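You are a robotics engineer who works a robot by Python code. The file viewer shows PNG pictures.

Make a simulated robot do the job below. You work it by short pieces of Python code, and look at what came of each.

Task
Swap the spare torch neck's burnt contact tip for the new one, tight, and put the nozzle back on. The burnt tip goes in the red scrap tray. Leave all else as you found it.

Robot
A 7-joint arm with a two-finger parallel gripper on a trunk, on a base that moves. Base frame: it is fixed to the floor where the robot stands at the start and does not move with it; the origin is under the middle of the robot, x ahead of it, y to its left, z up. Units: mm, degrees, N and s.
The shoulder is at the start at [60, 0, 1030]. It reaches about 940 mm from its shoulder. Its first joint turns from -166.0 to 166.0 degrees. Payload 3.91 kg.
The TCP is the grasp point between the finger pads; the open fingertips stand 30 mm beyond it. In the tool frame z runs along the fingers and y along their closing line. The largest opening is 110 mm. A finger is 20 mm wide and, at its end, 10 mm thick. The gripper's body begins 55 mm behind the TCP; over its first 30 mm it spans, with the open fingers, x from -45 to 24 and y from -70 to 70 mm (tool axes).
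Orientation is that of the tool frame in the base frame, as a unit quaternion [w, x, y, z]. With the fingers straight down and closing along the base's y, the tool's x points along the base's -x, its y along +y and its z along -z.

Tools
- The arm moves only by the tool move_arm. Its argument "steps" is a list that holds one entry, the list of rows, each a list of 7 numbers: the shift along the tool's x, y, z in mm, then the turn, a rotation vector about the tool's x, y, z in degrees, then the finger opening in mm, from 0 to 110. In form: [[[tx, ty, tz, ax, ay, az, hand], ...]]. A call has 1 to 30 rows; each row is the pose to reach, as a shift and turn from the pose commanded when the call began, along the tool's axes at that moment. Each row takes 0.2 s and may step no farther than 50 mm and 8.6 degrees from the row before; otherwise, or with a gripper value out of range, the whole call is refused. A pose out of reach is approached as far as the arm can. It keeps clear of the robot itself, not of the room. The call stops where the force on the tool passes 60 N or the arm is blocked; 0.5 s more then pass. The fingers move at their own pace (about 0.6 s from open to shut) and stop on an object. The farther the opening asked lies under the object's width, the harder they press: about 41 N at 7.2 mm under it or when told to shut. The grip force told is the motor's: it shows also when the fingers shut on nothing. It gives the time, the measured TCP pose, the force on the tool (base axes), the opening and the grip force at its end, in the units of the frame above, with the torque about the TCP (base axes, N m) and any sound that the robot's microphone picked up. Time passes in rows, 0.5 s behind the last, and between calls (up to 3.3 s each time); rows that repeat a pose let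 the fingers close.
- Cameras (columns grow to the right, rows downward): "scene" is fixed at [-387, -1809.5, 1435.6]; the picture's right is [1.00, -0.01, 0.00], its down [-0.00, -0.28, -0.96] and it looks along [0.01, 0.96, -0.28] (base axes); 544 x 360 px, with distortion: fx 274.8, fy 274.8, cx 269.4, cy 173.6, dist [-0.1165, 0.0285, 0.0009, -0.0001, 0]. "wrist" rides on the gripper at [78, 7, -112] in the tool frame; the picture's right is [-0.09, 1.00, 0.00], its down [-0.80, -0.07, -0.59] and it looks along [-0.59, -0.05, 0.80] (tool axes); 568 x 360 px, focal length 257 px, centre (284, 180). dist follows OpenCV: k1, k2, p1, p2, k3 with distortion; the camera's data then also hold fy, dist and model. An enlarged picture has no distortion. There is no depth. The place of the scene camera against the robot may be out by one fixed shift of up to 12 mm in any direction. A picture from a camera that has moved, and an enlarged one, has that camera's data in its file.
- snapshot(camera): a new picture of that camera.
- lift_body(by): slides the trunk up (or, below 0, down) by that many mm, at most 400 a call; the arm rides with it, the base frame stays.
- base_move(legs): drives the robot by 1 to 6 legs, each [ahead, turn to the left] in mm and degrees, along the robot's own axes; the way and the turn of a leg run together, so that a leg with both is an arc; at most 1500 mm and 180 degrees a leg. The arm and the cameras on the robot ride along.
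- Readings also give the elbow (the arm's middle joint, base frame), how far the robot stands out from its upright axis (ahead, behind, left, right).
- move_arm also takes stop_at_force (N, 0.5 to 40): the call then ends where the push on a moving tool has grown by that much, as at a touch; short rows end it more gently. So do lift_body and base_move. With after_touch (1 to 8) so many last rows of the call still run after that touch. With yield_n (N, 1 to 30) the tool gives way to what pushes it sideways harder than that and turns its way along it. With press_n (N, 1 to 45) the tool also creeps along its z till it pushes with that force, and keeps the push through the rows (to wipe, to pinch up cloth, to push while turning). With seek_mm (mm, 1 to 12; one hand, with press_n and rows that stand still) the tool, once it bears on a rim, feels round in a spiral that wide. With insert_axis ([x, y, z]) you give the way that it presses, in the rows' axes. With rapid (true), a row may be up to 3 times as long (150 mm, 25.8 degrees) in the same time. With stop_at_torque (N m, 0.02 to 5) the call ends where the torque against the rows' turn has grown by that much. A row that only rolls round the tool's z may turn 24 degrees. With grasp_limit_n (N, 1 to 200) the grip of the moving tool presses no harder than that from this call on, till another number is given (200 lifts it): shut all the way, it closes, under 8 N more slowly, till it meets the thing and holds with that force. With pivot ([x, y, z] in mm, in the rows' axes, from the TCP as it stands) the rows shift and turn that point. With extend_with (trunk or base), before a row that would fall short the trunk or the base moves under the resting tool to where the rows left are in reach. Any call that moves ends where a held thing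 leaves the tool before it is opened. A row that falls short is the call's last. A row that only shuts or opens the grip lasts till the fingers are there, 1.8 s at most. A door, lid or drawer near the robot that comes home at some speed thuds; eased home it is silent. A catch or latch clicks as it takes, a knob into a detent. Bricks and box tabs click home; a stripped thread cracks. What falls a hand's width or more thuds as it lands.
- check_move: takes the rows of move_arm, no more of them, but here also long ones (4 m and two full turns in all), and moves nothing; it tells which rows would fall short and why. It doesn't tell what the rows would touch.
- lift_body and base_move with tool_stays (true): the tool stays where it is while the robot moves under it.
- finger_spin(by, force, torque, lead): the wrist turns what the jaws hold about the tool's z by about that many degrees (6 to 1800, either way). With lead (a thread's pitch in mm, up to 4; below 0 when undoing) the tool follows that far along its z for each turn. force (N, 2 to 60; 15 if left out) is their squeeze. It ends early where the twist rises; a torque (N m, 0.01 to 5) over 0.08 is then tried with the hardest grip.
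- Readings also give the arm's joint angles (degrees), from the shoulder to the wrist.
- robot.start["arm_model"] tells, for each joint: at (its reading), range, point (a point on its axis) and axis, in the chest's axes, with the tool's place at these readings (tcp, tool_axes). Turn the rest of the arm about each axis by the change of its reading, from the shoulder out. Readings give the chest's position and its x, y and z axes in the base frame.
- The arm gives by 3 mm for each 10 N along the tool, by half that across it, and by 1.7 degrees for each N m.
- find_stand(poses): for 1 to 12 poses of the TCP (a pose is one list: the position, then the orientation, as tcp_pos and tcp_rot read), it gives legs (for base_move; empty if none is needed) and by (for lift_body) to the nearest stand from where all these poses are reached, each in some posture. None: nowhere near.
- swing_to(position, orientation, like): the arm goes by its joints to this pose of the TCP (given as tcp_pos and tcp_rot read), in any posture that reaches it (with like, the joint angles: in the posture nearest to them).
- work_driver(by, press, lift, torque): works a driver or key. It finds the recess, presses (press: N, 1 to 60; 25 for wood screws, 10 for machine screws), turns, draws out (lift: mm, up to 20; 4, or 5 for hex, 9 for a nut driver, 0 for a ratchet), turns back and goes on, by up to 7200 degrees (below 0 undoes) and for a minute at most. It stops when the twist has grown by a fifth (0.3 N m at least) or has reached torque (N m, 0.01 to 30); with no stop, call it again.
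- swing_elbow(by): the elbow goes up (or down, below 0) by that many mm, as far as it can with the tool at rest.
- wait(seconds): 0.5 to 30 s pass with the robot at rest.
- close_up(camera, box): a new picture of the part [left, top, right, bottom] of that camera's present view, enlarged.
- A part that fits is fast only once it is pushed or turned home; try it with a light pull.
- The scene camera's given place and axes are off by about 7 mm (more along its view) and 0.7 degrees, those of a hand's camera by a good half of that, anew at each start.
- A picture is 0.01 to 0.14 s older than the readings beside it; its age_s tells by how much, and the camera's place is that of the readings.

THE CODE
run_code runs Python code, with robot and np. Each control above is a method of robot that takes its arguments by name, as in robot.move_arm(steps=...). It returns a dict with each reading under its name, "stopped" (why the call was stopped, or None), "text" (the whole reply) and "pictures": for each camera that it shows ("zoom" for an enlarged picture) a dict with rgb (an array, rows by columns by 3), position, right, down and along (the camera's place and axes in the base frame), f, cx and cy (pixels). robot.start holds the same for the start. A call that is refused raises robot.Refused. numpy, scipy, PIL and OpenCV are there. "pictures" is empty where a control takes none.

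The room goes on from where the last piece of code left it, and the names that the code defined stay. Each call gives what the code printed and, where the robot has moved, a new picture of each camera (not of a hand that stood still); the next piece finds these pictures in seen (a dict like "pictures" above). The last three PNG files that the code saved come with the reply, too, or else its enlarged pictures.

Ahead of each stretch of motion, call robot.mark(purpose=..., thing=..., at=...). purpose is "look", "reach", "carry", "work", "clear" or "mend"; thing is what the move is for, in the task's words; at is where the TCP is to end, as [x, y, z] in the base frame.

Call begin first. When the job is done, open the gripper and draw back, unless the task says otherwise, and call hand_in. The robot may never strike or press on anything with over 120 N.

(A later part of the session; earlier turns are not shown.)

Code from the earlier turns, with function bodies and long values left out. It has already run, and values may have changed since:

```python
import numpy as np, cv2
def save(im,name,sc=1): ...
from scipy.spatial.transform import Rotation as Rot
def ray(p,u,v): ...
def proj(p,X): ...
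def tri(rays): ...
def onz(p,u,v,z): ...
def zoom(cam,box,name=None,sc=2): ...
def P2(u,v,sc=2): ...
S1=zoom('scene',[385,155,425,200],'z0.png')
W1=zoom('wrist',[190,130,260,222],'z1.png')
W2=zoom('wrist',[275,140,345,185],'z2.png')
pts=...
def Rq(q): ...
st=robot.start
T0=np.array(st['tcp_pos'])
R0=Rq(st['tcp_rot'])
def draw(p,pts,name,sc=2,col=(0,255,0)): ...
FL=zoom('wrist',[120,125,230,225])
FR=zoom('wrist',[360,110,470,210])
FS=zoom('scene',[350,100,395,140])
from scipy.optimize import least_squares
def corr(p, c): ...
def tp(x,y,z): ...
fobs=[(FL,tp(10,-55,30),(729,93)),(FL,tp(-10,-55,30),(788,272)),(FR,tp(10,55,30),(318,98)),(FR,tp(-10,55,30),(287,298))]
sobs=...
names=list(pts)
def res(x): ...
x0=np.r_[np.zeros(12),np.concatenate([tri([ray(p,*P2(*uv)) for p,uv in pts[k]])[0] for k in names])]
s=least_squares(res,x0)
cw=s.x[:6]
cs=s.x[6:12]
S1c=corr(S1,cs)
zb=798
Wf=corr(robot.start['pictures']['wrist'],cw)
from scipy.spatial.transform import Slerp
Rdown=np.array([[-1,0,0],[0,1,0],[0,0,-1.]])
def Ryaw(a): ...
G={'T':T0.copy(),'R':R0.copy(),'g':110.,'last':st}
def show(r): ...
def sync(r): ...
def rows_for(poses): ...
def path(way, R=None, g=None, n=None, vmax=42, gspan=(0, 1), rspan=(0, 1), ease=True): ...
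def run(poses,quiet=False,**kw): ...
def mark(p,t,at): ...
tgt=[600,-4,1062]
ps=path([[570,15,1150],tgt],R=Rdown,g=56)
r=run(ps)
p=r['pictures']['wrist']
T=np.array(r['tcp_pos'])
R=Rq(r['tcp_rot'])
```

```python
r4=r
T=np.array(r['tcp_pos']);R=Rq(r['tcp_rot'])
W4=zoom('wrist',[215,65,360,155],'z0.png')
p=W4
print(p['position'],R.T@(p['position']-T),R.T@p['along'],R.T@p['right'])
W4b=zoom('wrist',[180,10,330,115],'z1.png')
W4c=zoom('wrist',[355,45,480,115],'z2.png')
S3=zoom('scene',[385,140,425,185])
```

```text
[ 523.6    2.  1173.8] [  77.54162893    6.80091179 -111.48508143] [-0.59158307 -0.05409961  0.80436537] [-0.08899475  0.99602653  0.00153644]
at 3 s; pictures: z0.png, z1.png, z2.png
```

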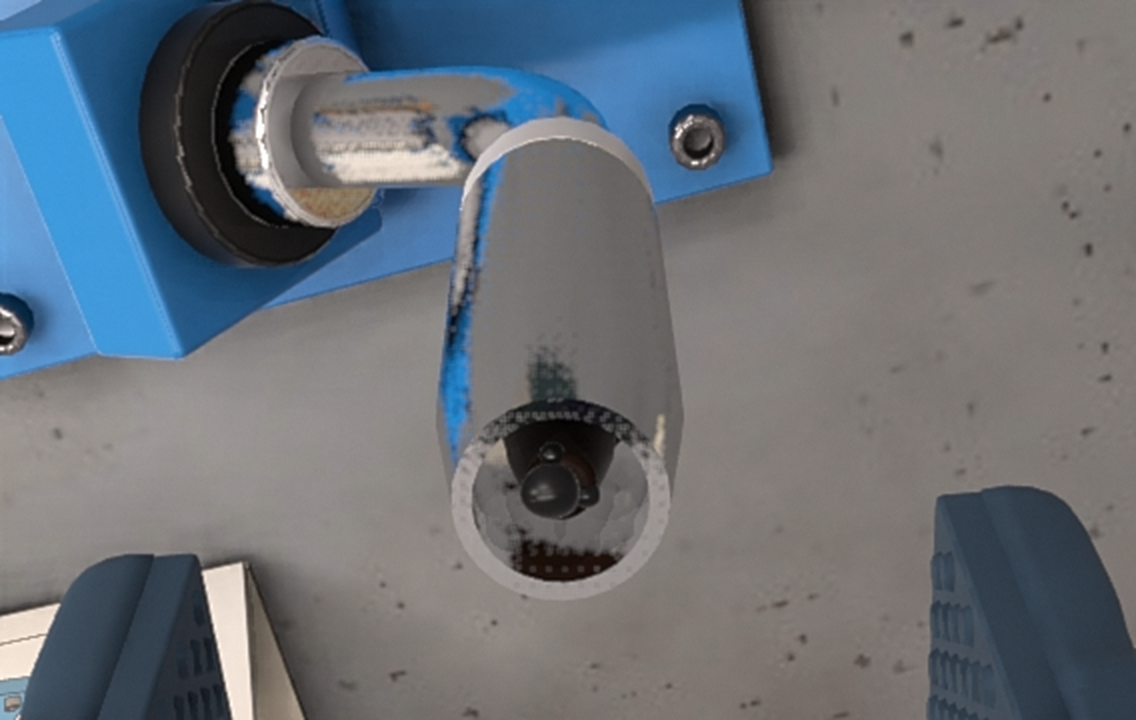

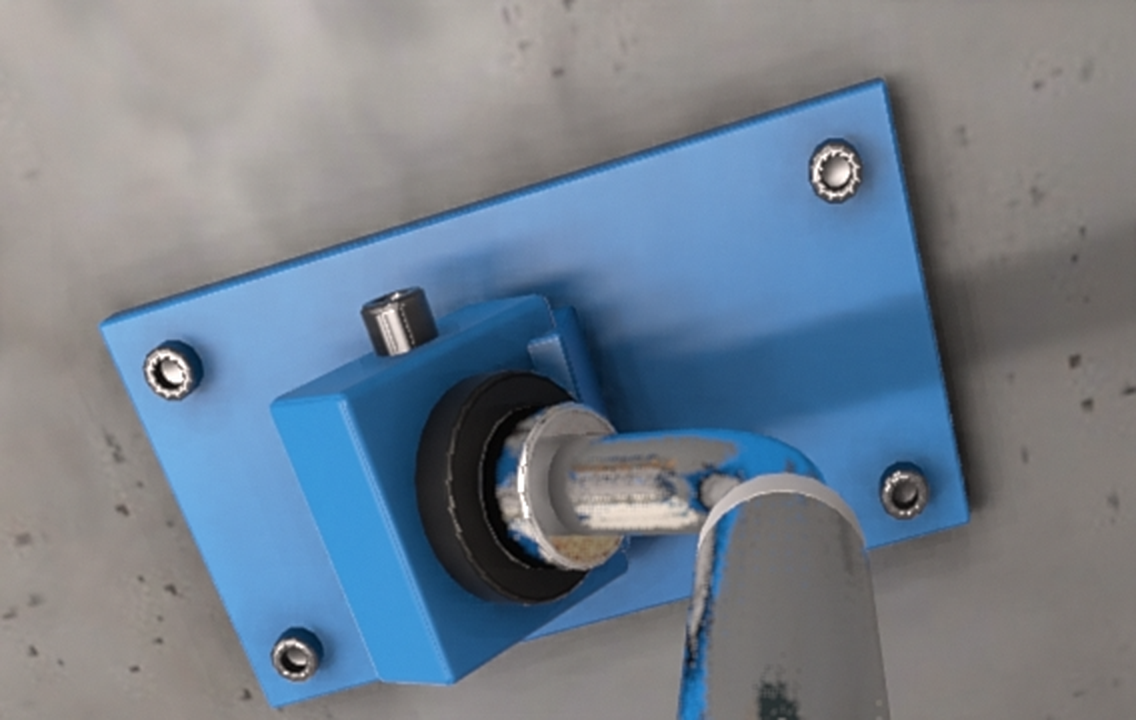

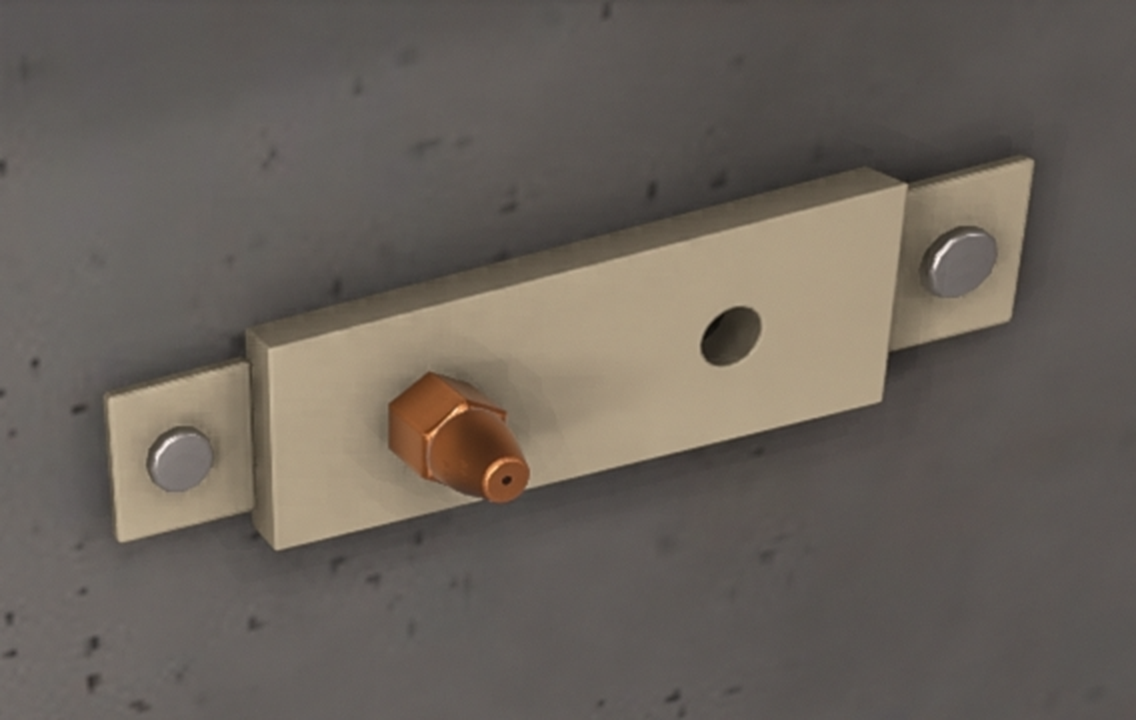

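```python
obs={
'nozzle_top':[(S1,(522,88)),(W1,(447,661)),(W4,(561,499))],
'screwA':[(S1,(381,494)),(W1,(624,99)),(W4b,(835,173))],
'screwB':[(W1,(695,265)),(W4b,(904,494))],
'screwC':[(S1,(576,590)),(W4b,(170,372))],
'screwD':[(S1,(695,581)),(W4b,(295,657))],
'platecorner':[(S1,(344,503)),(W1,(655,46)),(W4b,(885,83))],
'platecorner2':[(W1,(747,276)),(W4b,(968,520))],
'tip_top':[(S1,(400,348)),(W2,(400,526)),(W4c,(506.5,480))],
'hole':[(S1,(336,382)),(W2,(682,341)),(W4c,(731,336))],
'rivet':[(S1,(437,441)),(W2,(164,436)),(W4c,(181,462))],
'rivet2':[(W2,(915,270)),(W4c,(963,264))],
'blk1':[(S1,(279,371)),(W2,(818,217)),(W4c,(906,184))],
'blk2':[(S1,(449,419)),(W2,(270,522)),(W4c,(277,549))],
'blk3':[(W2,(853,396)),(W4c,(882,401))],
'blk4':[(W2,(220,352)),(W4c,(270,348))],
'ear1':[(W2,(988,311)),(W4c,(1011,319))],
'ear2':[(W2,(124,500)),(W4c,(120,541))],
'spot':[(W2,(599,196)),(W4c,(652,189))],
'spot2':[(W2,(133,620)),(W4c,(95,681))],
}
def isS(p): return p['position'][1]<-1000
def BA(obs,show=True):
    names=list(obs)
    def res(x):
        cw=x[:6];cs=x[6:12];r=list(cw/np.array([2.3]*3+[.25]*3))+list(cs/np.array([8]*3+[.45]*3))
        for p,X,uv in fobs: r+=list((proj(corr(p,cw),X)-P2(*uv))/4)
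        for p,X,uv in sobs: r+=list((proj(corr(p,cs),X)-P2(*uv))/1.5)
        for i,k in enumerate(names):
            X=x[12+3*i:15+3*i]
            for p,uv in obs[k]: r+=list((proj(corr(p,cs if isS(p) else cw),X)-P2(*uv))/1.2)
        return np.array(r)
    x0=np.r_[np.zeros(12),np.concatenate([tri([ray(p,*P2(*uv)) for p,uv in obs[k]])[0] for k in names])]
    s=least_squares(res,x0)
    out={k:s.x[12+3*i:15+3*i] for i,k in enumerate(names)}
    if show:
        print(s.x[:6].round(2),s.x[6:12].round(2));rr=res(s.x);print('prior/fingers',rr[:28].round(1),'rms',rr[28:].std().round(2),np.abs(rr[28:]).max().round(1))
        for k in out: print(k,out[k].round(1))
    return s.x[:6],s.x[6:12],out
cw,cs,X=BA(obs)
def circ(c,r,n=24): return [np.array(c)+r*np.array([np.cos(a),np.sin(a),0]) for a in np.linspace(0,2*np.pi,n,endpoint=False)]
N=X['nozzle_top']
pp=circ(N,10)+circ([N[0],N[1],934],12)+circ([N[0],N[1],985],12)
draw(corr(W4,cw),pp,'z0.png');draw(corr(S1,cs),pp,'z1.png');draw(corr(W1,cw),pp,'z2.png')
```

```text
[-2.02 -0.46 -1.25 -0.12 -0.51 -0.19] [-3.63  1.55 -2.6   0.18  0.69  0.1 ]
prior/fingers [-0.9 -0.2 -0.5 -0.5 -2.  -0.7 -0.5  0.2 -0.3  0.4  1.5  0.2  0.1 -1.
  0.6  1.1 -0.6 -0.8 -0.5  0.6  0.4 -0.3 -0.3 -0.3  0.3 -0.2 -0.8 -0.2] rms 0.25 0.6
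nozzle_top [ 600.5   -6.2 1008.2]
screwA [569.3   5.9 813.9]
screwB [626.5  15.7 813.9]
screwC [ 591.5 -123.4  813.9]
screwD [ 648.8 -113.5  814. ]
platecorner [557.1  15.9 806.3]
platecorner2 [634.6  28.9 808.6]
tip_top [644.9 151.1 840.9]
hole [637.3 194.3 809.6]
rivet [651.2 116.5 804. ]
rivet2 [631.5 229.  803.9]
blk1 [617.9 214.1 809.3]
blk2 [664.2 131.4 809.9]
blk3 [649.  219.4 809.9]
blk4 [633.3 126.2 809.4]
ear1 [641.  240.3 801.5]
ear2 [664.  109.  801.7]
spot [618.4 183.4 798. ]
spot2 [688.8 108.1 799.1]
at 3 s; pictures: z0.png, z1.png, z2.png
```

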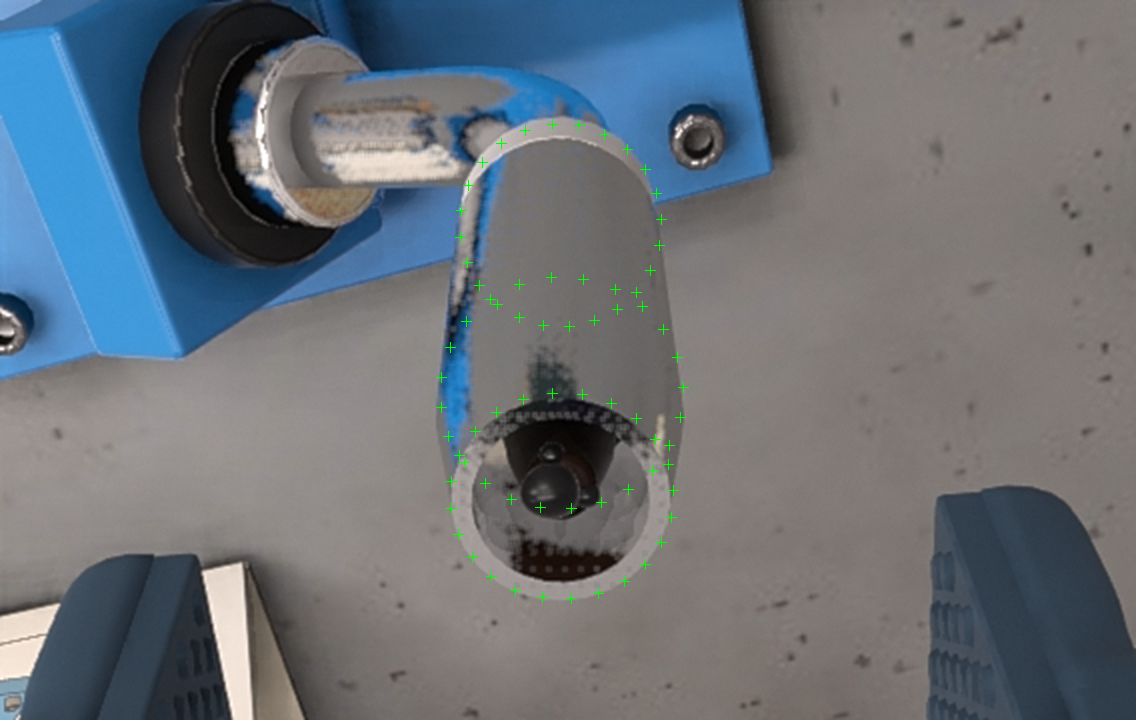

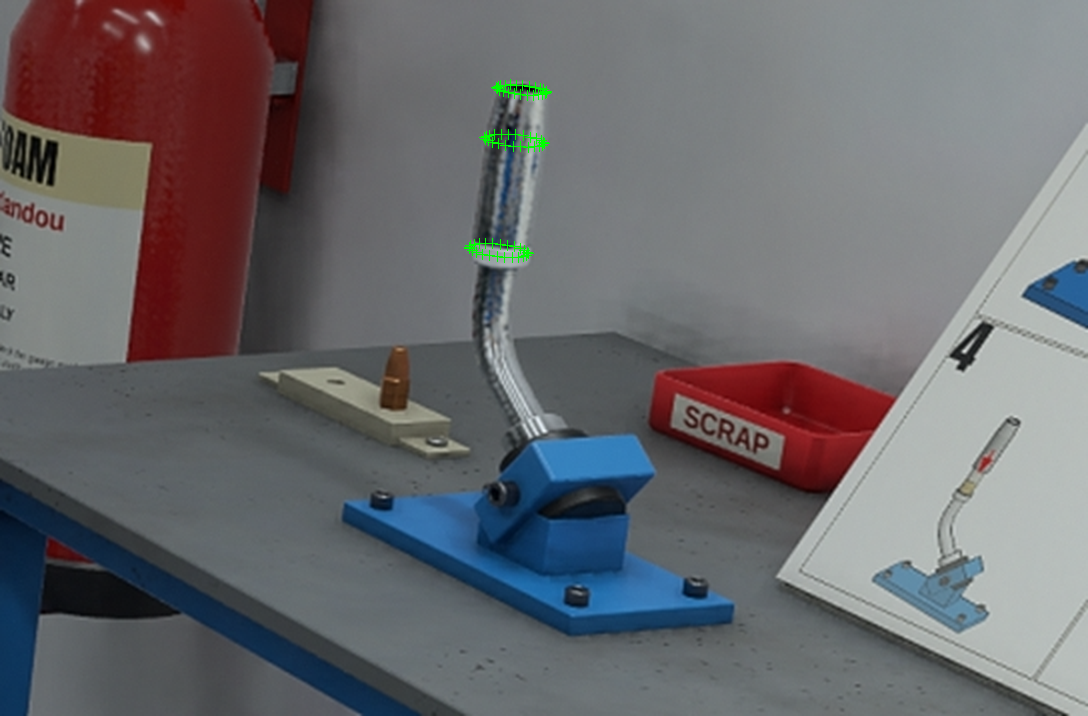

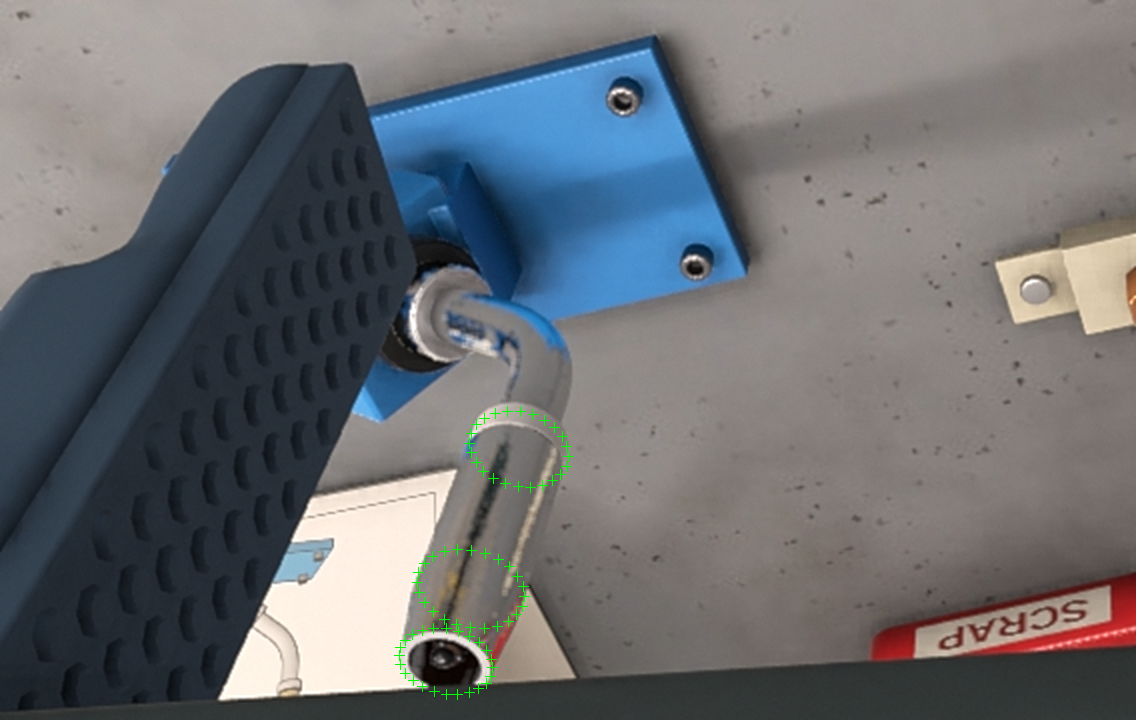

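```python
tgt=[599.5,-6.0,980]
mark('reach','nozzle',tgt)
ps=path([[599.5,-6,1030],tgt],g=34,n=5)
r=run(ps,quiet=True);show(r)
W5=zoom('wrist',[225,100,345,200],'z0.png')
S5=zoom('scene',[385,140,425,185],'z1.png')
T=np.array(r['tcp_pos']);R=Rq(r['tcp_rot']);p=W5
print(p['position'],R.T@(p['position']-T),R.T@p['along'],R.T@p['right'])
r=run([(G['T'],G['R'],0)])
W6=zoom('wrist',[225,100,345,200],'z2.png')
```

```text
{'stopped': None, 'clock': 4.3, 'tcp_pos': [599.0, -5.6, 981.0], 'tcp_rot': [0.002, -0.001, 1.0, 0.002], 'wrist_force': [-0.2, 0.0, 0.7], 'ft_torque': [0.0, 0.0, -0.02], 'grip_width': 34.0, 'grasp_force': 0.1, 'joint angles': [-0.5, 29.9, -1.6, 92.2, 1.0, 57.8, -1.5]}
[ 522.     1.2 1093.2] [  76.53643977    7.40289377 -112.47866709] [-0.59088068 -0.0543002   0.80486176] [-0.08829176  0.99612474  0.00233403]
clock: 4.9
tcp_pos: [599.2, -6.5, 982.1]
tcp_rot: [0.002, -0.002, 1.0, 0.002]
wrist_force: [-0.3, 1.6, 1.1]
mean force: [-0.35, 0.78, 0.0]
ft_torque: [0.03, 0.0, 0.01]
grip_width: 22.8
grasp_force: 40.5
joint angles: [-0.5, 29.9, -1.5, 92.2, 1.1, 57.8, -1.5]
elbow: [283.4, -1.1, 1337.0]
joints allow a turn about the tool's z of: [220.0, -220.0]
trunk travel left (down, up): [-475.0, 135.0]
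robot x, y, heading: [-0.2, 1.0, -0.0]
stands out: [644.0, 250.0, 258.0, 258.0]
chest position: [-0.3, 0.1, 1030.6]
chest axes: [[1.0, 0.0003, 0.0], [-0.0003, 1.0, -0.0002], [0.0, 0.0002, 1.0]]
cmd [599.5  -6.  980. ]
at 5 s; pictures: scene, wrist, z0.png, z1.png, z2.png
```

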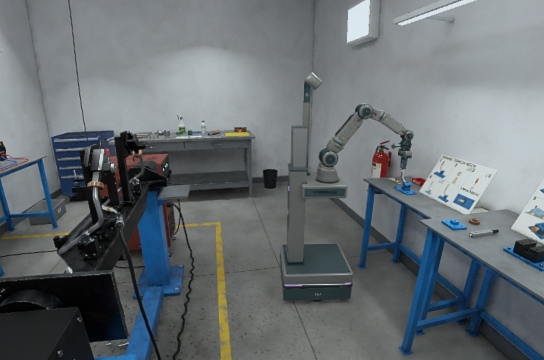

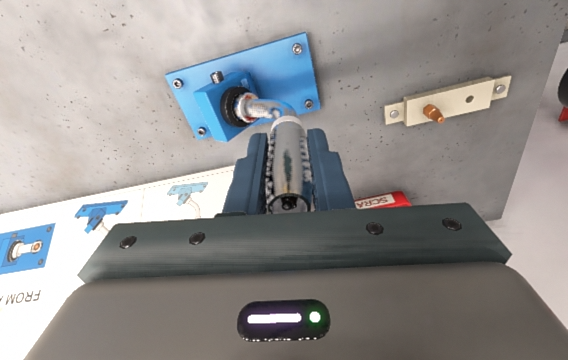

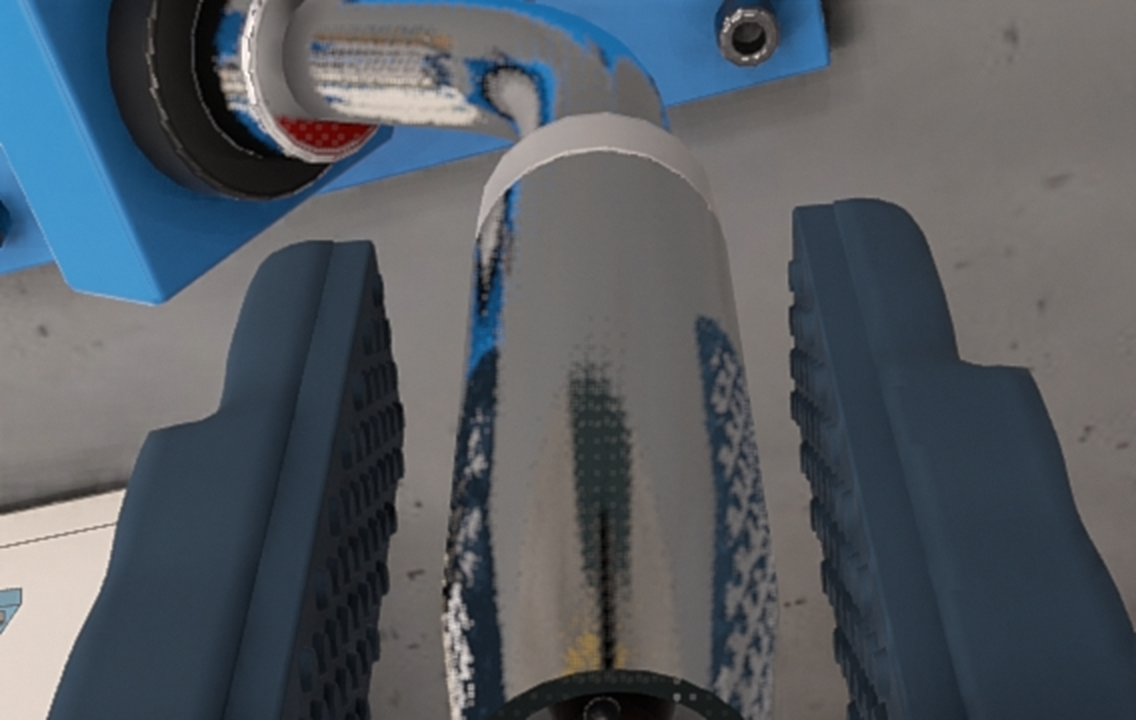

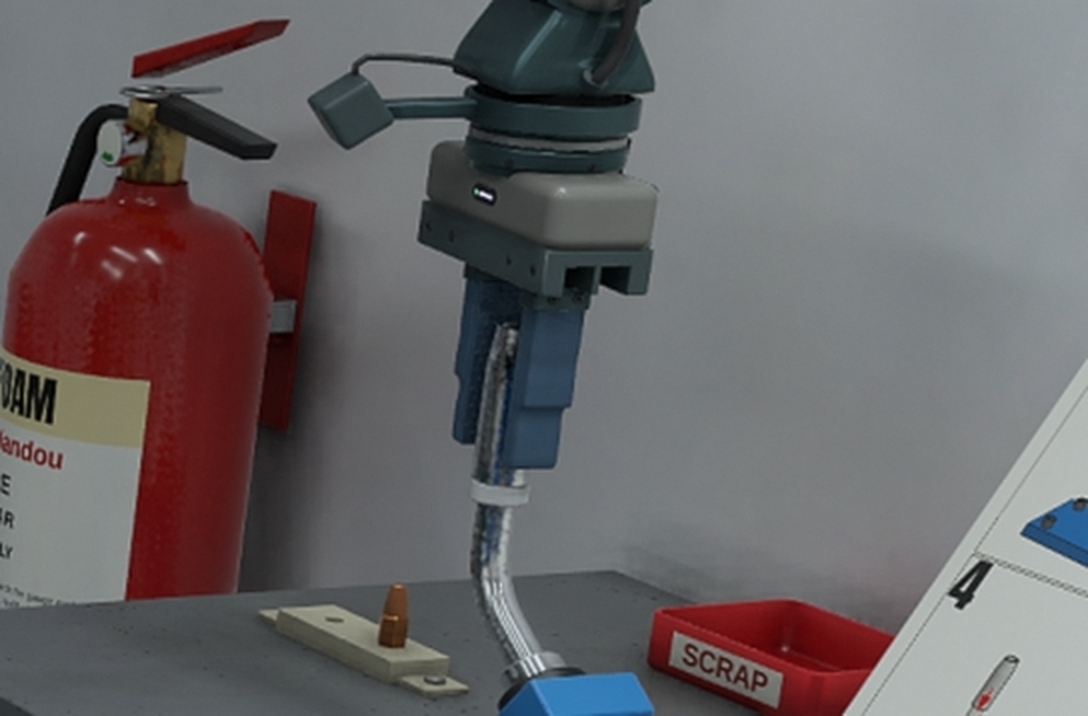

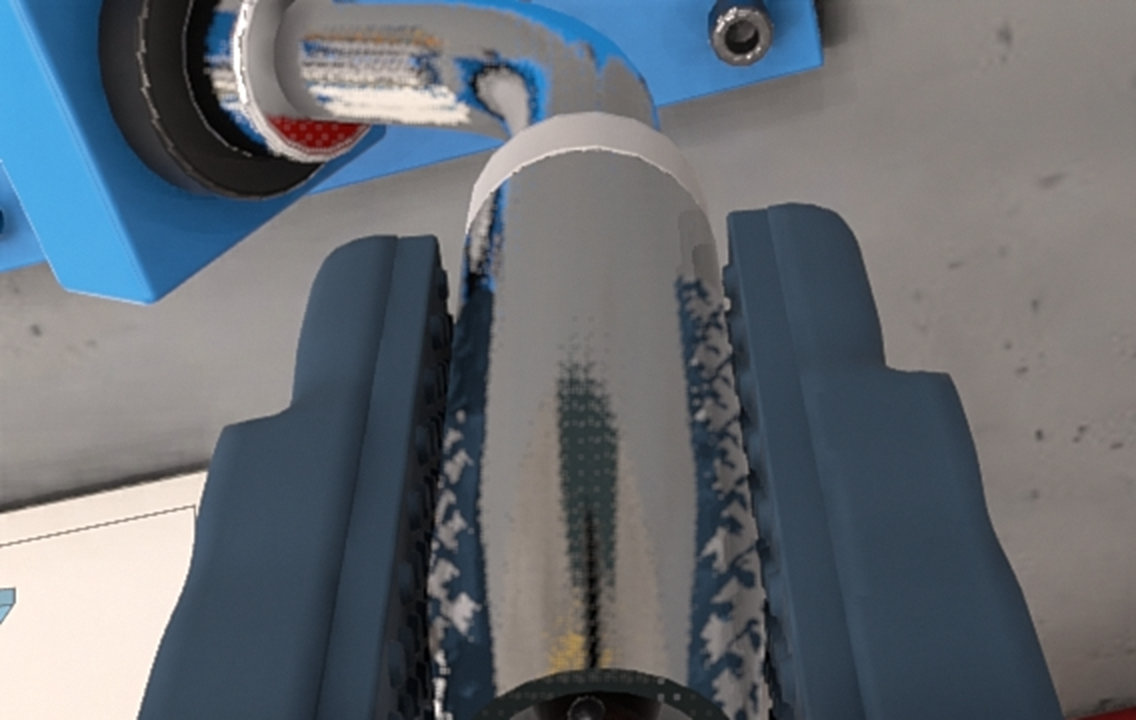

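```python
print(W6['position'])
seat=G['T'].copy()
tgt=seat+[0,0,24]
mark('work','nozzle',tgt)
r=run(path([tgt],n=6,ease=False),stop_at_force=32)
W7=zoom('wrist',[225,100,345,200],'z0.png')
S7=zoom('scene',[385,140,425,185],'z1.png')
print(W7['position'])
```

```text
[ 521.3    2.1 1092.5]
clock: 6.6
tcp_pos: [600.9, -6.3, 1004.3]
tcp_rot: [0.001, -0.001, 1.0, 0.002]
wrist_force: [0.1, 0.1, -1.6]
ft_torque: [0.02, 0.05, 0.02]
grip_width: 22.8
grasp_force: 41.1
joint angles: [-0.5, 28.7, -1.6, 90.3, 1.0, 60.9, -1.5]
elbow: [275.3, -2.3, 1346.7]
joints allow a turn about the tool's z of: [220.0, -210.0]
trunk travel left (down, up): [-475.0, 135.0]
robot x, y, heading: [-0.2, 1.0, -0.0]
stands out: [645.0, 250.0, 258.0, 258.0]
chest position: [-0.2, 0.0, 1030.7]
chest axes: [[1.0, -0.0004, -0.0001], [0.0004, 1.0, -0.0001], [0.0001, 0.0001, 1.0]]
heard: pop
cmd [ 599.5   -6.  1004. ]
[ 522.5   -0.  1115.1]
at 7 s; pictures: scene, wrist, z0.png, z1.png
```

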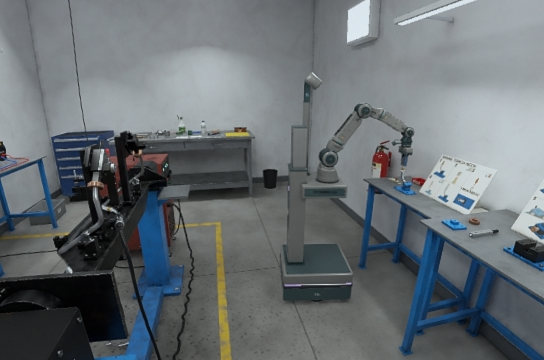

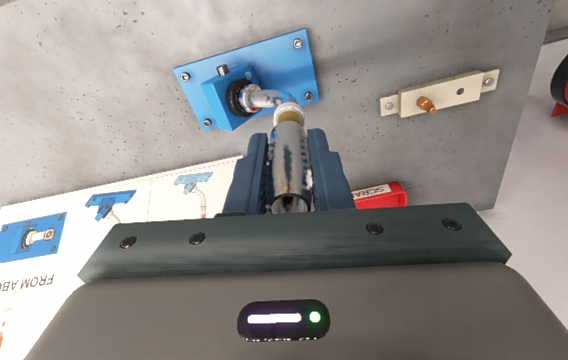

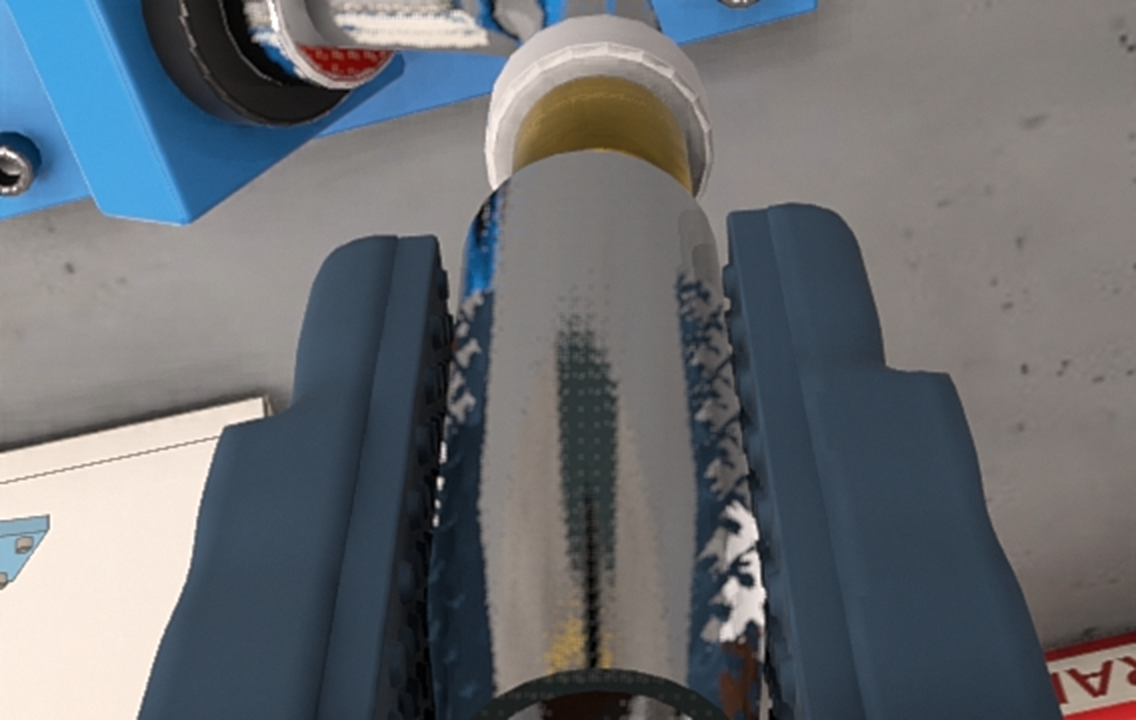

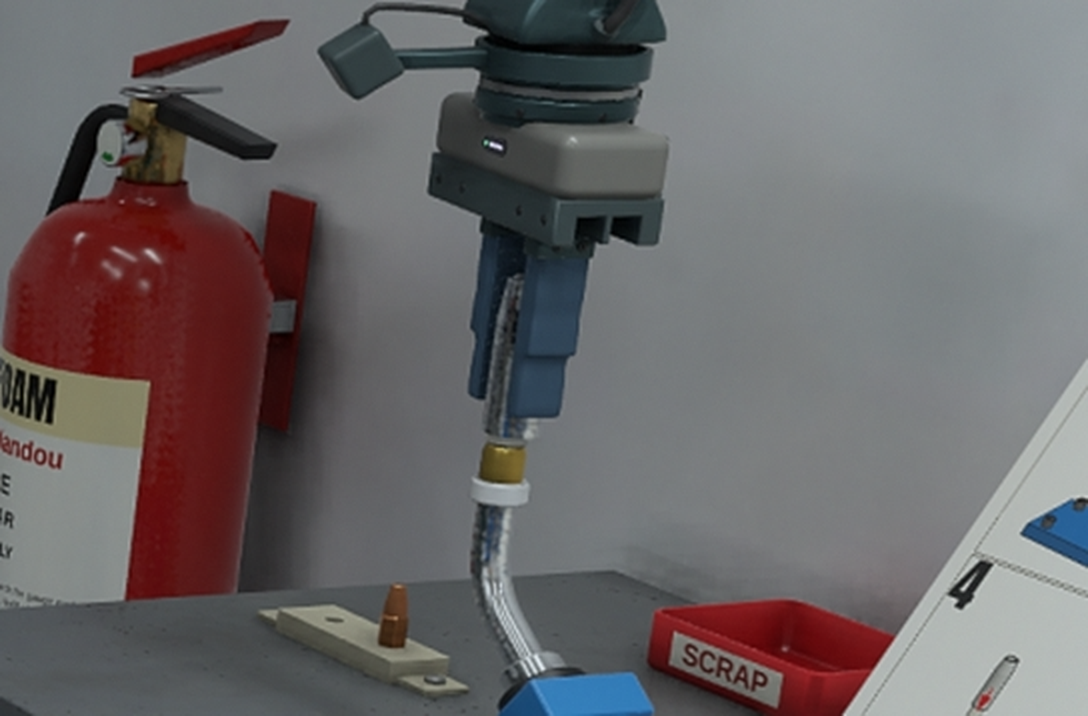

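```python
tgt=seat+[0,0,92]
mark('carry','nozzle',tgt)
r=run(path([tgt],n=6),quiet=True);show(r)
W8=zoom('wrist',[250,60,330,150],'z0.png')
S8=zoom('scene',[393,150,415,180],'z1.png')
W8b=zoom('wrist',[180,10,330,115]);W8c=zoom('wrist',[355,45,480,115])
print(W8['position'])
```

```text
{'stopped': None, 'clock': 8.1, 'tcp_pos': [600.0, -5.5, 1071.2], 'tcp_rot': [0.001, -0.001, 1.0, 0.002], 'wrist_force': [-0.1, -0.8, -0.8], 'ft_torque': [0.0, 0.02, 0.04], 'grip_width': 22.8, 'grasp_force': 40.9, 'joint angles': [-0.4, 25.4, -1.6, 84.0, 0.8, 70.5, -1.4]}
[ 521.5    1.2 1182.8]
at 8 s; pictures: scene, wrist, z0.png, z1.png
```

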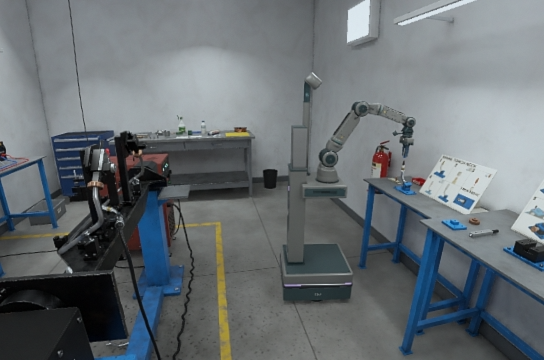

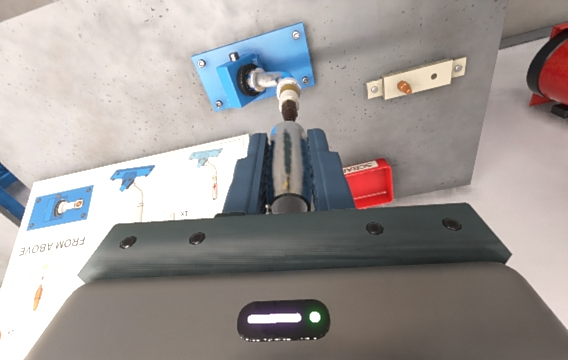

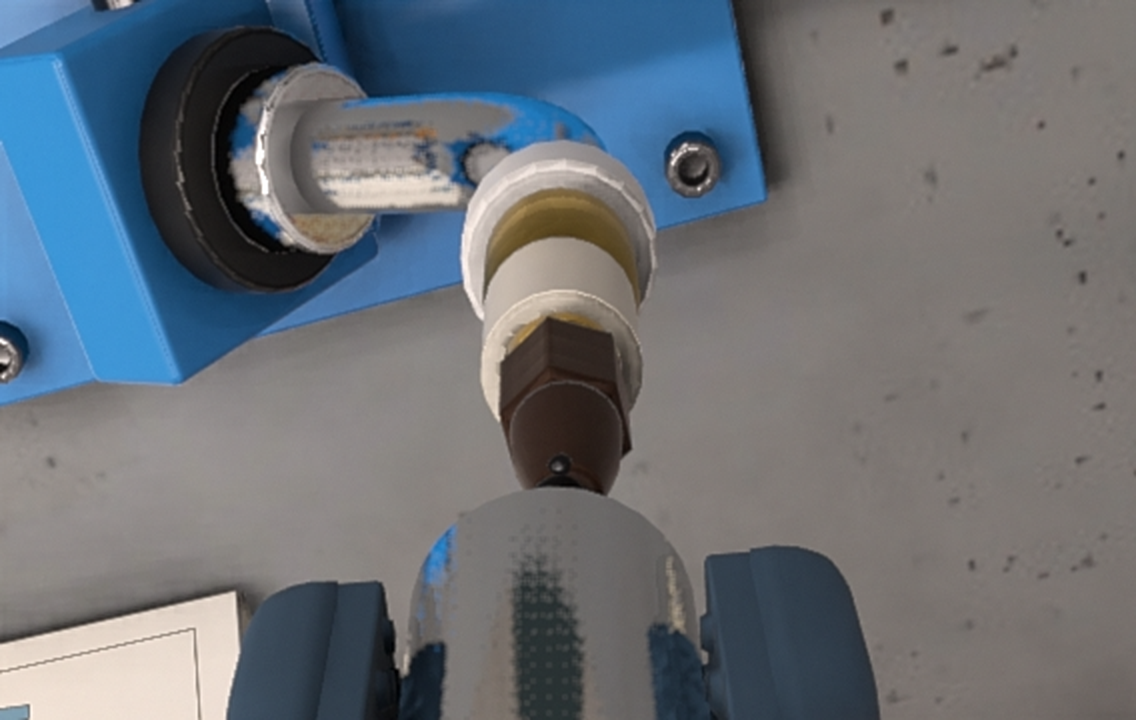

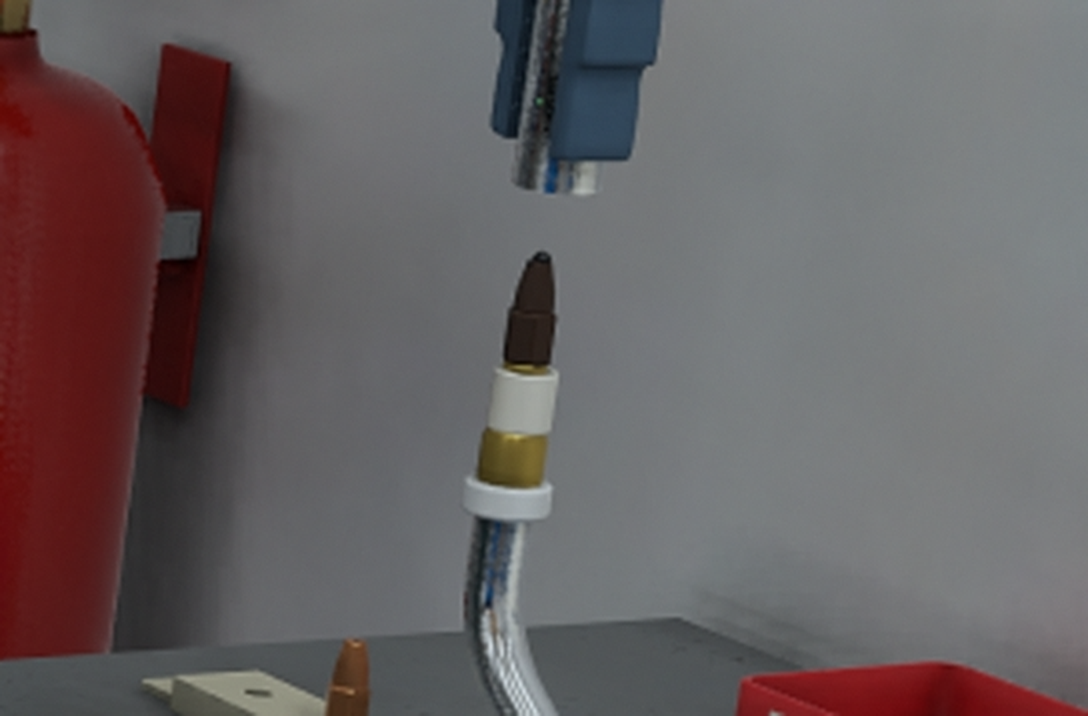

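```python
def zat(p,uv,xy):
    o,d=ray(p,*P2(*uv));t=((np.array(xy)-o[:2])@d[:2])/(d[:2]@d[:2]);return (o+t*d).round(1)
S8c=corr(S8,cs)
for n,uv in {'ball':(542,252),'hex_top':(532,311),'hex_bot':(528,363),'sleeve_top':(526,371),'sleeve_bot':(519,429),'collar_top':(509,482),'collar_bot':(507,513),'nozzle_bot':(557,188)}.items(): print(n,zat(S8c,uv,N[:2]))
W8k=corr(W8,cw)
def hexp(c,af,a0): return [np.array(c)+af/np.sqrt(3)*np.array([np.cos(np.radians(a0+60*i)),np.sin(np.radians(a0+60*i)),0]) for i in range(6)]
for z in (973,):
    q=[onz(W8k,*P2(*uv),z) for uv in [(501,361),(549,318),(612,334)]];print(np.round(q,1),[np.degrees(np.arctan2(*(q[i+1]-q[i])[1::-1])).round(1) for i in range(len(q)-1)],[np.linalg.norm(q[i+1]-q[i]).round(2) for i in range(len(q)-1)])
for z in (988,):
    q=[onz(W8k,*P2(*uv),z) for uv in [(500,417),(550,370),(617,386),(632,449)]];print(np.round(q,1),[np.degrees(np.arctan2(*(q[i+1]-q[i])[1::-1])).round(1) for i in range(len(q)-1)],[np.linalg.norm(q[i+1]-q[i]).round(2) for i in range(len(q)-1)])
Wk=corr(W4c,cw)
q=[onz(Wk,*P2(*uv),809.6) for uv in [(390,446),(389,402),(430,372),(468,381)]];print(np.round(q,1),[np.degrees(np.arctan2(*(q[i+1]-q[i])[1::-1])).round(1) for i in range(len(q)-1)],[np.linalg.norm(q[i+1]-q[i]).round(2) for i in range(len(q)-1)])
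q=[onz(Wk,*P2(*uv),824) for uv in [(425,478),(425,435),(466,402),(505,413)]];print(np.round(q,1),[np.degrees(np.arctan2(*(q[i+1]-q[i])[1::-1])).round(1) for i in range(len(q)-1)],[np.linalg.norm(q[i+1]-q[i]).round(2) for i in range(len(q)-1)])
W9=zoom('wrist',[335,145,405,215],'z0.png')
```

```text
ball [ 601.4   -6.7 1008. ]
hex_top [601.1  -6.5 990.1]
hex_bot [601.9  -6.9 974.3]
sleeve_top [601.7  -6.8 971.8]
sleeve_bot [602.  -7. 954.]
collar_top [601.5  -6.7 937.6]
collar_bot [602.1  -7.  928. ]
nozzle_bot [ 602.8   -7.4 1027.6]
[[ 5.985e+02 -1.110e+01  9.730e+02]
 [ 5.943e+02 -5.700e+00  9.730e+02]
 [ 5.966e+02  7.000e-01  9.730e+02]] [np.float64(127.4), np.float64(70.7)] [np.float64(6.79), np.float64(6.79)]
[[ 5.985e+02 -1.100e+01  9.880e+02]
 [ 5.942e+02 -5.600e+00  9.880e+02]
 [ 5.964e+02  8.000e-01  9.880e+02]
 [ 6.030e+02  1.900e+00  9.880e+02]] [np.float64(129.3), np.float64(71.3), np.float64(9.5)] [np.float64(6.88), np.float64(6.79), np.float64(6.73)]
[[649.5 146.5 809.6]
 [642.8 145.2 809.6]
 [638.8 150.5 809.6]
 [640.6 156.5 809.6]] [np.float64(-169.1), np.float64(126.4), np.float64(72.7)] [np.float64(6.89), np.float64(6.7), np.float64(6.25)]
[[649.8 146.7 824. ]
 [643.3 145.5 824. ]
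 [639.  150.6 824. ]
 [641.1 156.6 824. ]] [np.float64(-169.8), np.float64(130.4), np.float64(70.6)] [np.float64(6.55), np.float64(6.68), np.float64(6.35)]
at 8 s; pictures: z0.png
```

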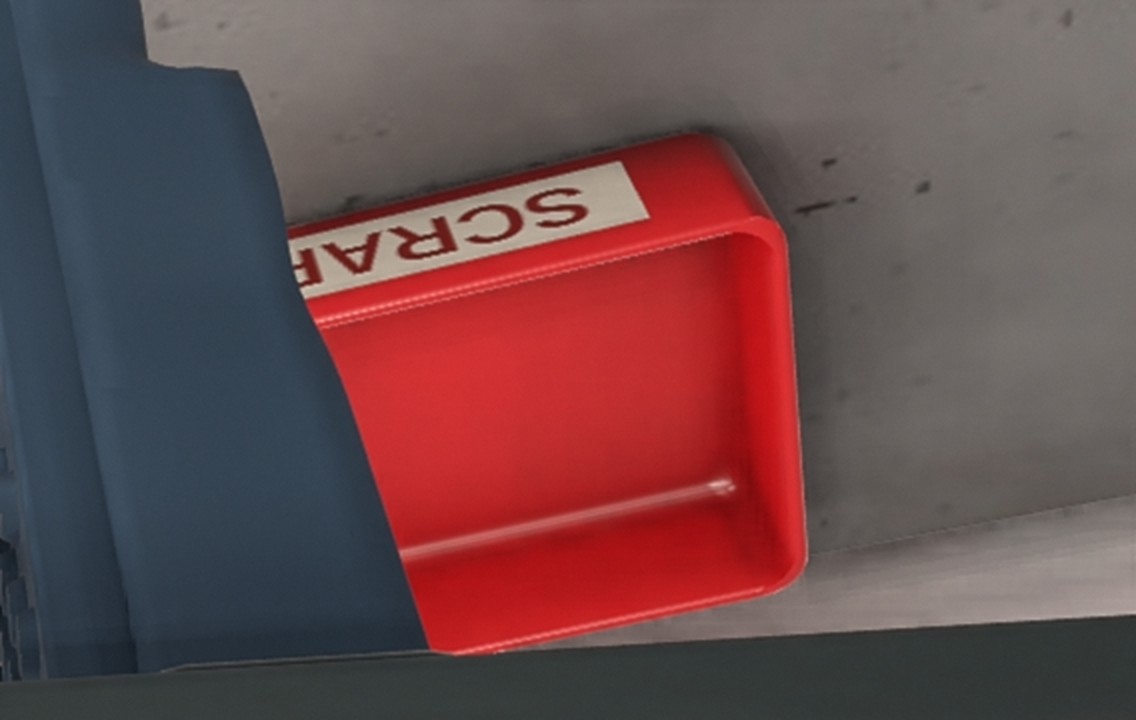

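```python
park=np.array([535,115,842.])
mark('carry','nozzle',park)
r=run(path([[535,115,1078],[535,115,850]],n=11),quiet=True);show(r)
r=run(path([[535,115,838]],n=8,ease=False),stop_at_force=3)
W10=zoom('wrist',[225,100,345,200],'z0.png')
S10=zoom('scene',[375,160,415,195],'z1.png')
```

```text
{'stopped': None, 'clock': 10.6, 'tcp_pos': [536.2, 114.3, 850.7], 'tcp_rot': [0.002, -0.001, 1.0, 0.002], 'wrist_force': [0.8, -0.2, -1.2], 'ft_torque': [0.0, -0.02, 0.02], 'grip_width': 22.8, 'grasp_force': 41.2, 'joint angles': [-12.7, 35.6, 1.0, 108.3, -1.0, 35.9, 14.2]}
clock: 12.8
tcp_pos: [537.0, 115.4, 840.8]
tcp_rot: [0.002, -0.001, 1.0, 0.002]
wrist_force: [0.4, -1.0, -0.2]
ft_torque: [-0.01, 0.0, -0.01]
grip_width: 22.8
grasp_force: 40.7
joint angles: [-12.8, 36.8, 1.0, 108.2, -1.0, 34.8, 14.3]
elbow: [310.5, 57.9, 1311.0]
joints allow a turn about the tool's z of: [210.0, -240.0]
trunk travel left (down, up): [-475.0, 135.0]
robot x, y, heading: [-0.2, 1.0, -0.0]
stands out: [591.0, 250.0, 258.0, 258.0]
chest position: [-0.2, 0.0, 1030.6]
chest axes: [[1.0, 0.0, -0.0001], [0.0, 1.0, -0.0001], [0.0001, 0.0001, 1.0]]
stopped in row 8: the force on the tool changed by as much as was asked; the commanded pose now lies on the row's line, as far along as the tool got
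cmd [537.  115.4 840.8]
at 13 s; pictures: scene, wrist, z0.png, z1.png
```

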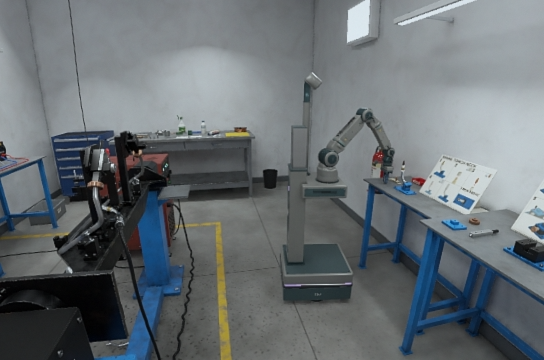

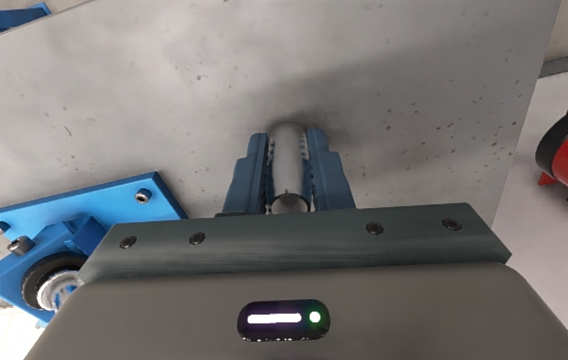

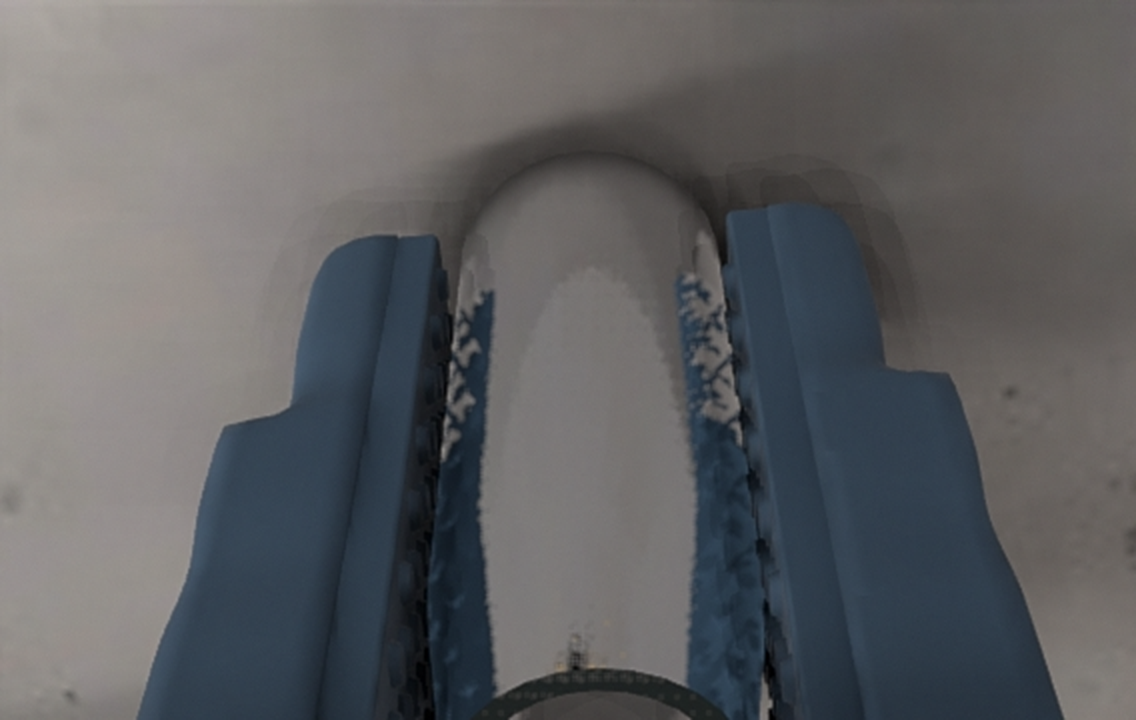

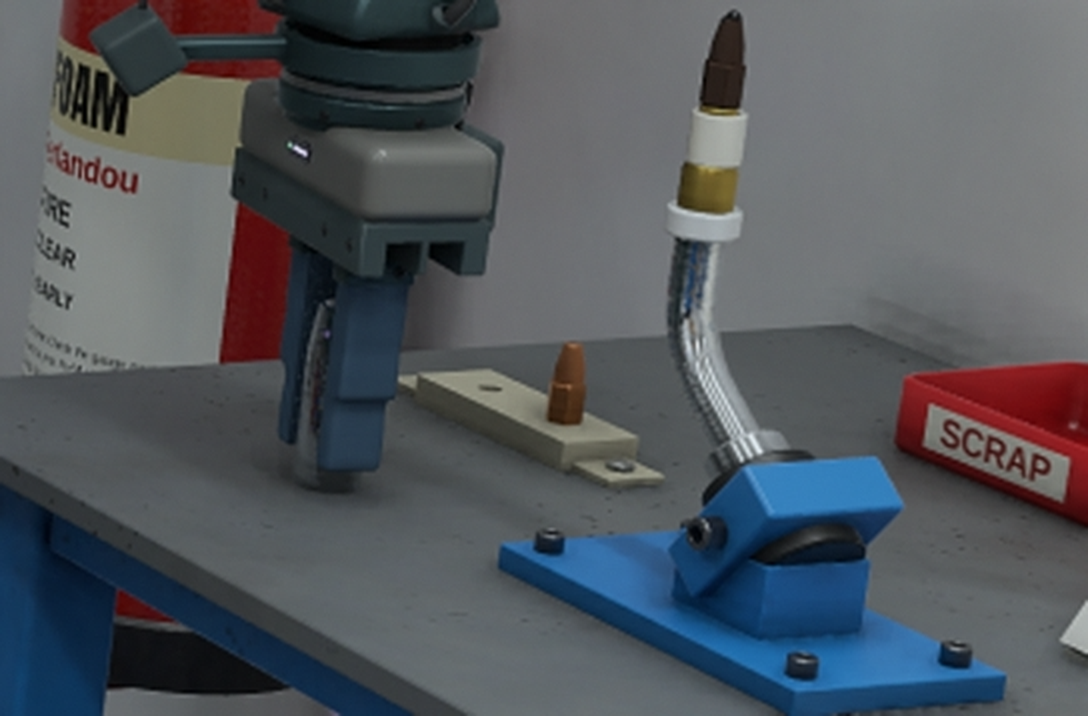

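```python
OFF=np.array([0.8,0,0.6])
G['T']=np.array([535,115,840.2]);G['R']=Rdown.copy();park=G['T'].copy()
def run(poses,quiet=True,**kw):
    T0_,R0_=G['T'].copy(),G['R'].copy()
    r=robot.move_arm(steps=[rows_for(poses)],**kw)
    G['g']=poses[-1][2];G['last']=r
    if r['stopped'] or any(k in kw for k in('press_n','yield_n')):
        m=np.array(r['tcp_pos'])-OFF;d=np.array(poses[-1][0])-T0_
        if np.linalg.norm(d)>1e-3 and 'seek_mm' not in kw:
            d/=np.linalg.norm(d);G['T']=T0_+d*((m-T0_)@d)
        else: G['T']=m
        if Rot.from_matrix(R0_.T@poses[-1][1]).magnitude()>1e-3: G['R']=Rq(r['tcp_rot'])
    else: G['T']=np.array(poses[-1][0],float);G['R']=poses[-1][1]
    if not quiet: print(r['text'])
    else: show(r)
    print('cmd',G['T'].round(1))
    return r
mark('clear','nozzle',[535,115,910])
r=run([(G['T'],G['R'],44)])
hov=[599.7,-5.9,1048]
mark('reach','burnt contact tip',hov)
a=path([[535,115,905]],n=3,ease=False)
a=[(np.array([535,115,z]),Rdown,44) for z in (850,875,910)]
Tsv=G['T'].copy();G['T']=np.array([535,115,910.])
b=path([[535,115,1065],[590,10,1065],hov],R=Ryaw(10),g=30,n=7,ease=False)
# ease only the end of the path
W=np.array([G['T']]+[q[0] for q in path([[535,115,1060],[585,20,1070],hov],n=200,ease=False)])
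fr=np.cumsum([1,1,1,1,.95,.75,.45,.15]);fr/=fr[-1]
b=[(W[int(round(f*200))],Ryaw(10*f),44-14*f) for f in fr]
G['T']=Tsv
print([q[0].round(0) for q in b])
r=run(a+b)
W11=zoom('wrist',[250,80,330,160],'z0.png')
S11=zoom('scene',[385,150,420,195],'z1.png')
```

```text
{'stopped': None, 'clock': 13.4, 'tcp_pos': [537.0, 115.6, 840.6], 'tcp_rot': [0.001, -0.001, 1.0, 0.001], 'wrist_force': [1.1, -0.4, 0.1], 'ft_torque': [0.0, 0.04, -0.03], 'grip_width': 44.1, 'grasp_force': 0.1, 'joint angles': [-12.9, 36.8, 1.0, 108.2, -1.0, 34.8, 14.3]}
cmd [535.  115.  840.2]
[array([536., 114., 952.]), array([538., 110., 993.]), array([ 543.,  100., 1033.]), array([ 556.,   75., 1063.]), array([ 574.,   41., 1066.]), array([ 589.,   13., 1060.]), array([ 5.970e+02, -1.000e+00,  1.052e+03]), array([ 600.,   -6., 1048.])]
{'stopped': None, 'clock': 16.1, 'tcp_pos': [599.6, -3.6, 1048.2], 'tcp_rot': [0.002, -0.087, 0.996, 0.0], 'wrist_force': [0.5, -0.4, -0.6], 'ft_torque': [-0.03, -0.02, -0.02], 'grip_width': 30.9, 'grasp_force': 0.2, 'joint angles': [0.7, 26.2, 0.3, 86.5, -0.1, 67.1, -10.4]}
cmd [ 599.7   -5.9 1048. ]
at 16 s; pictures: scene, wrist, z0.png, z1.png
```

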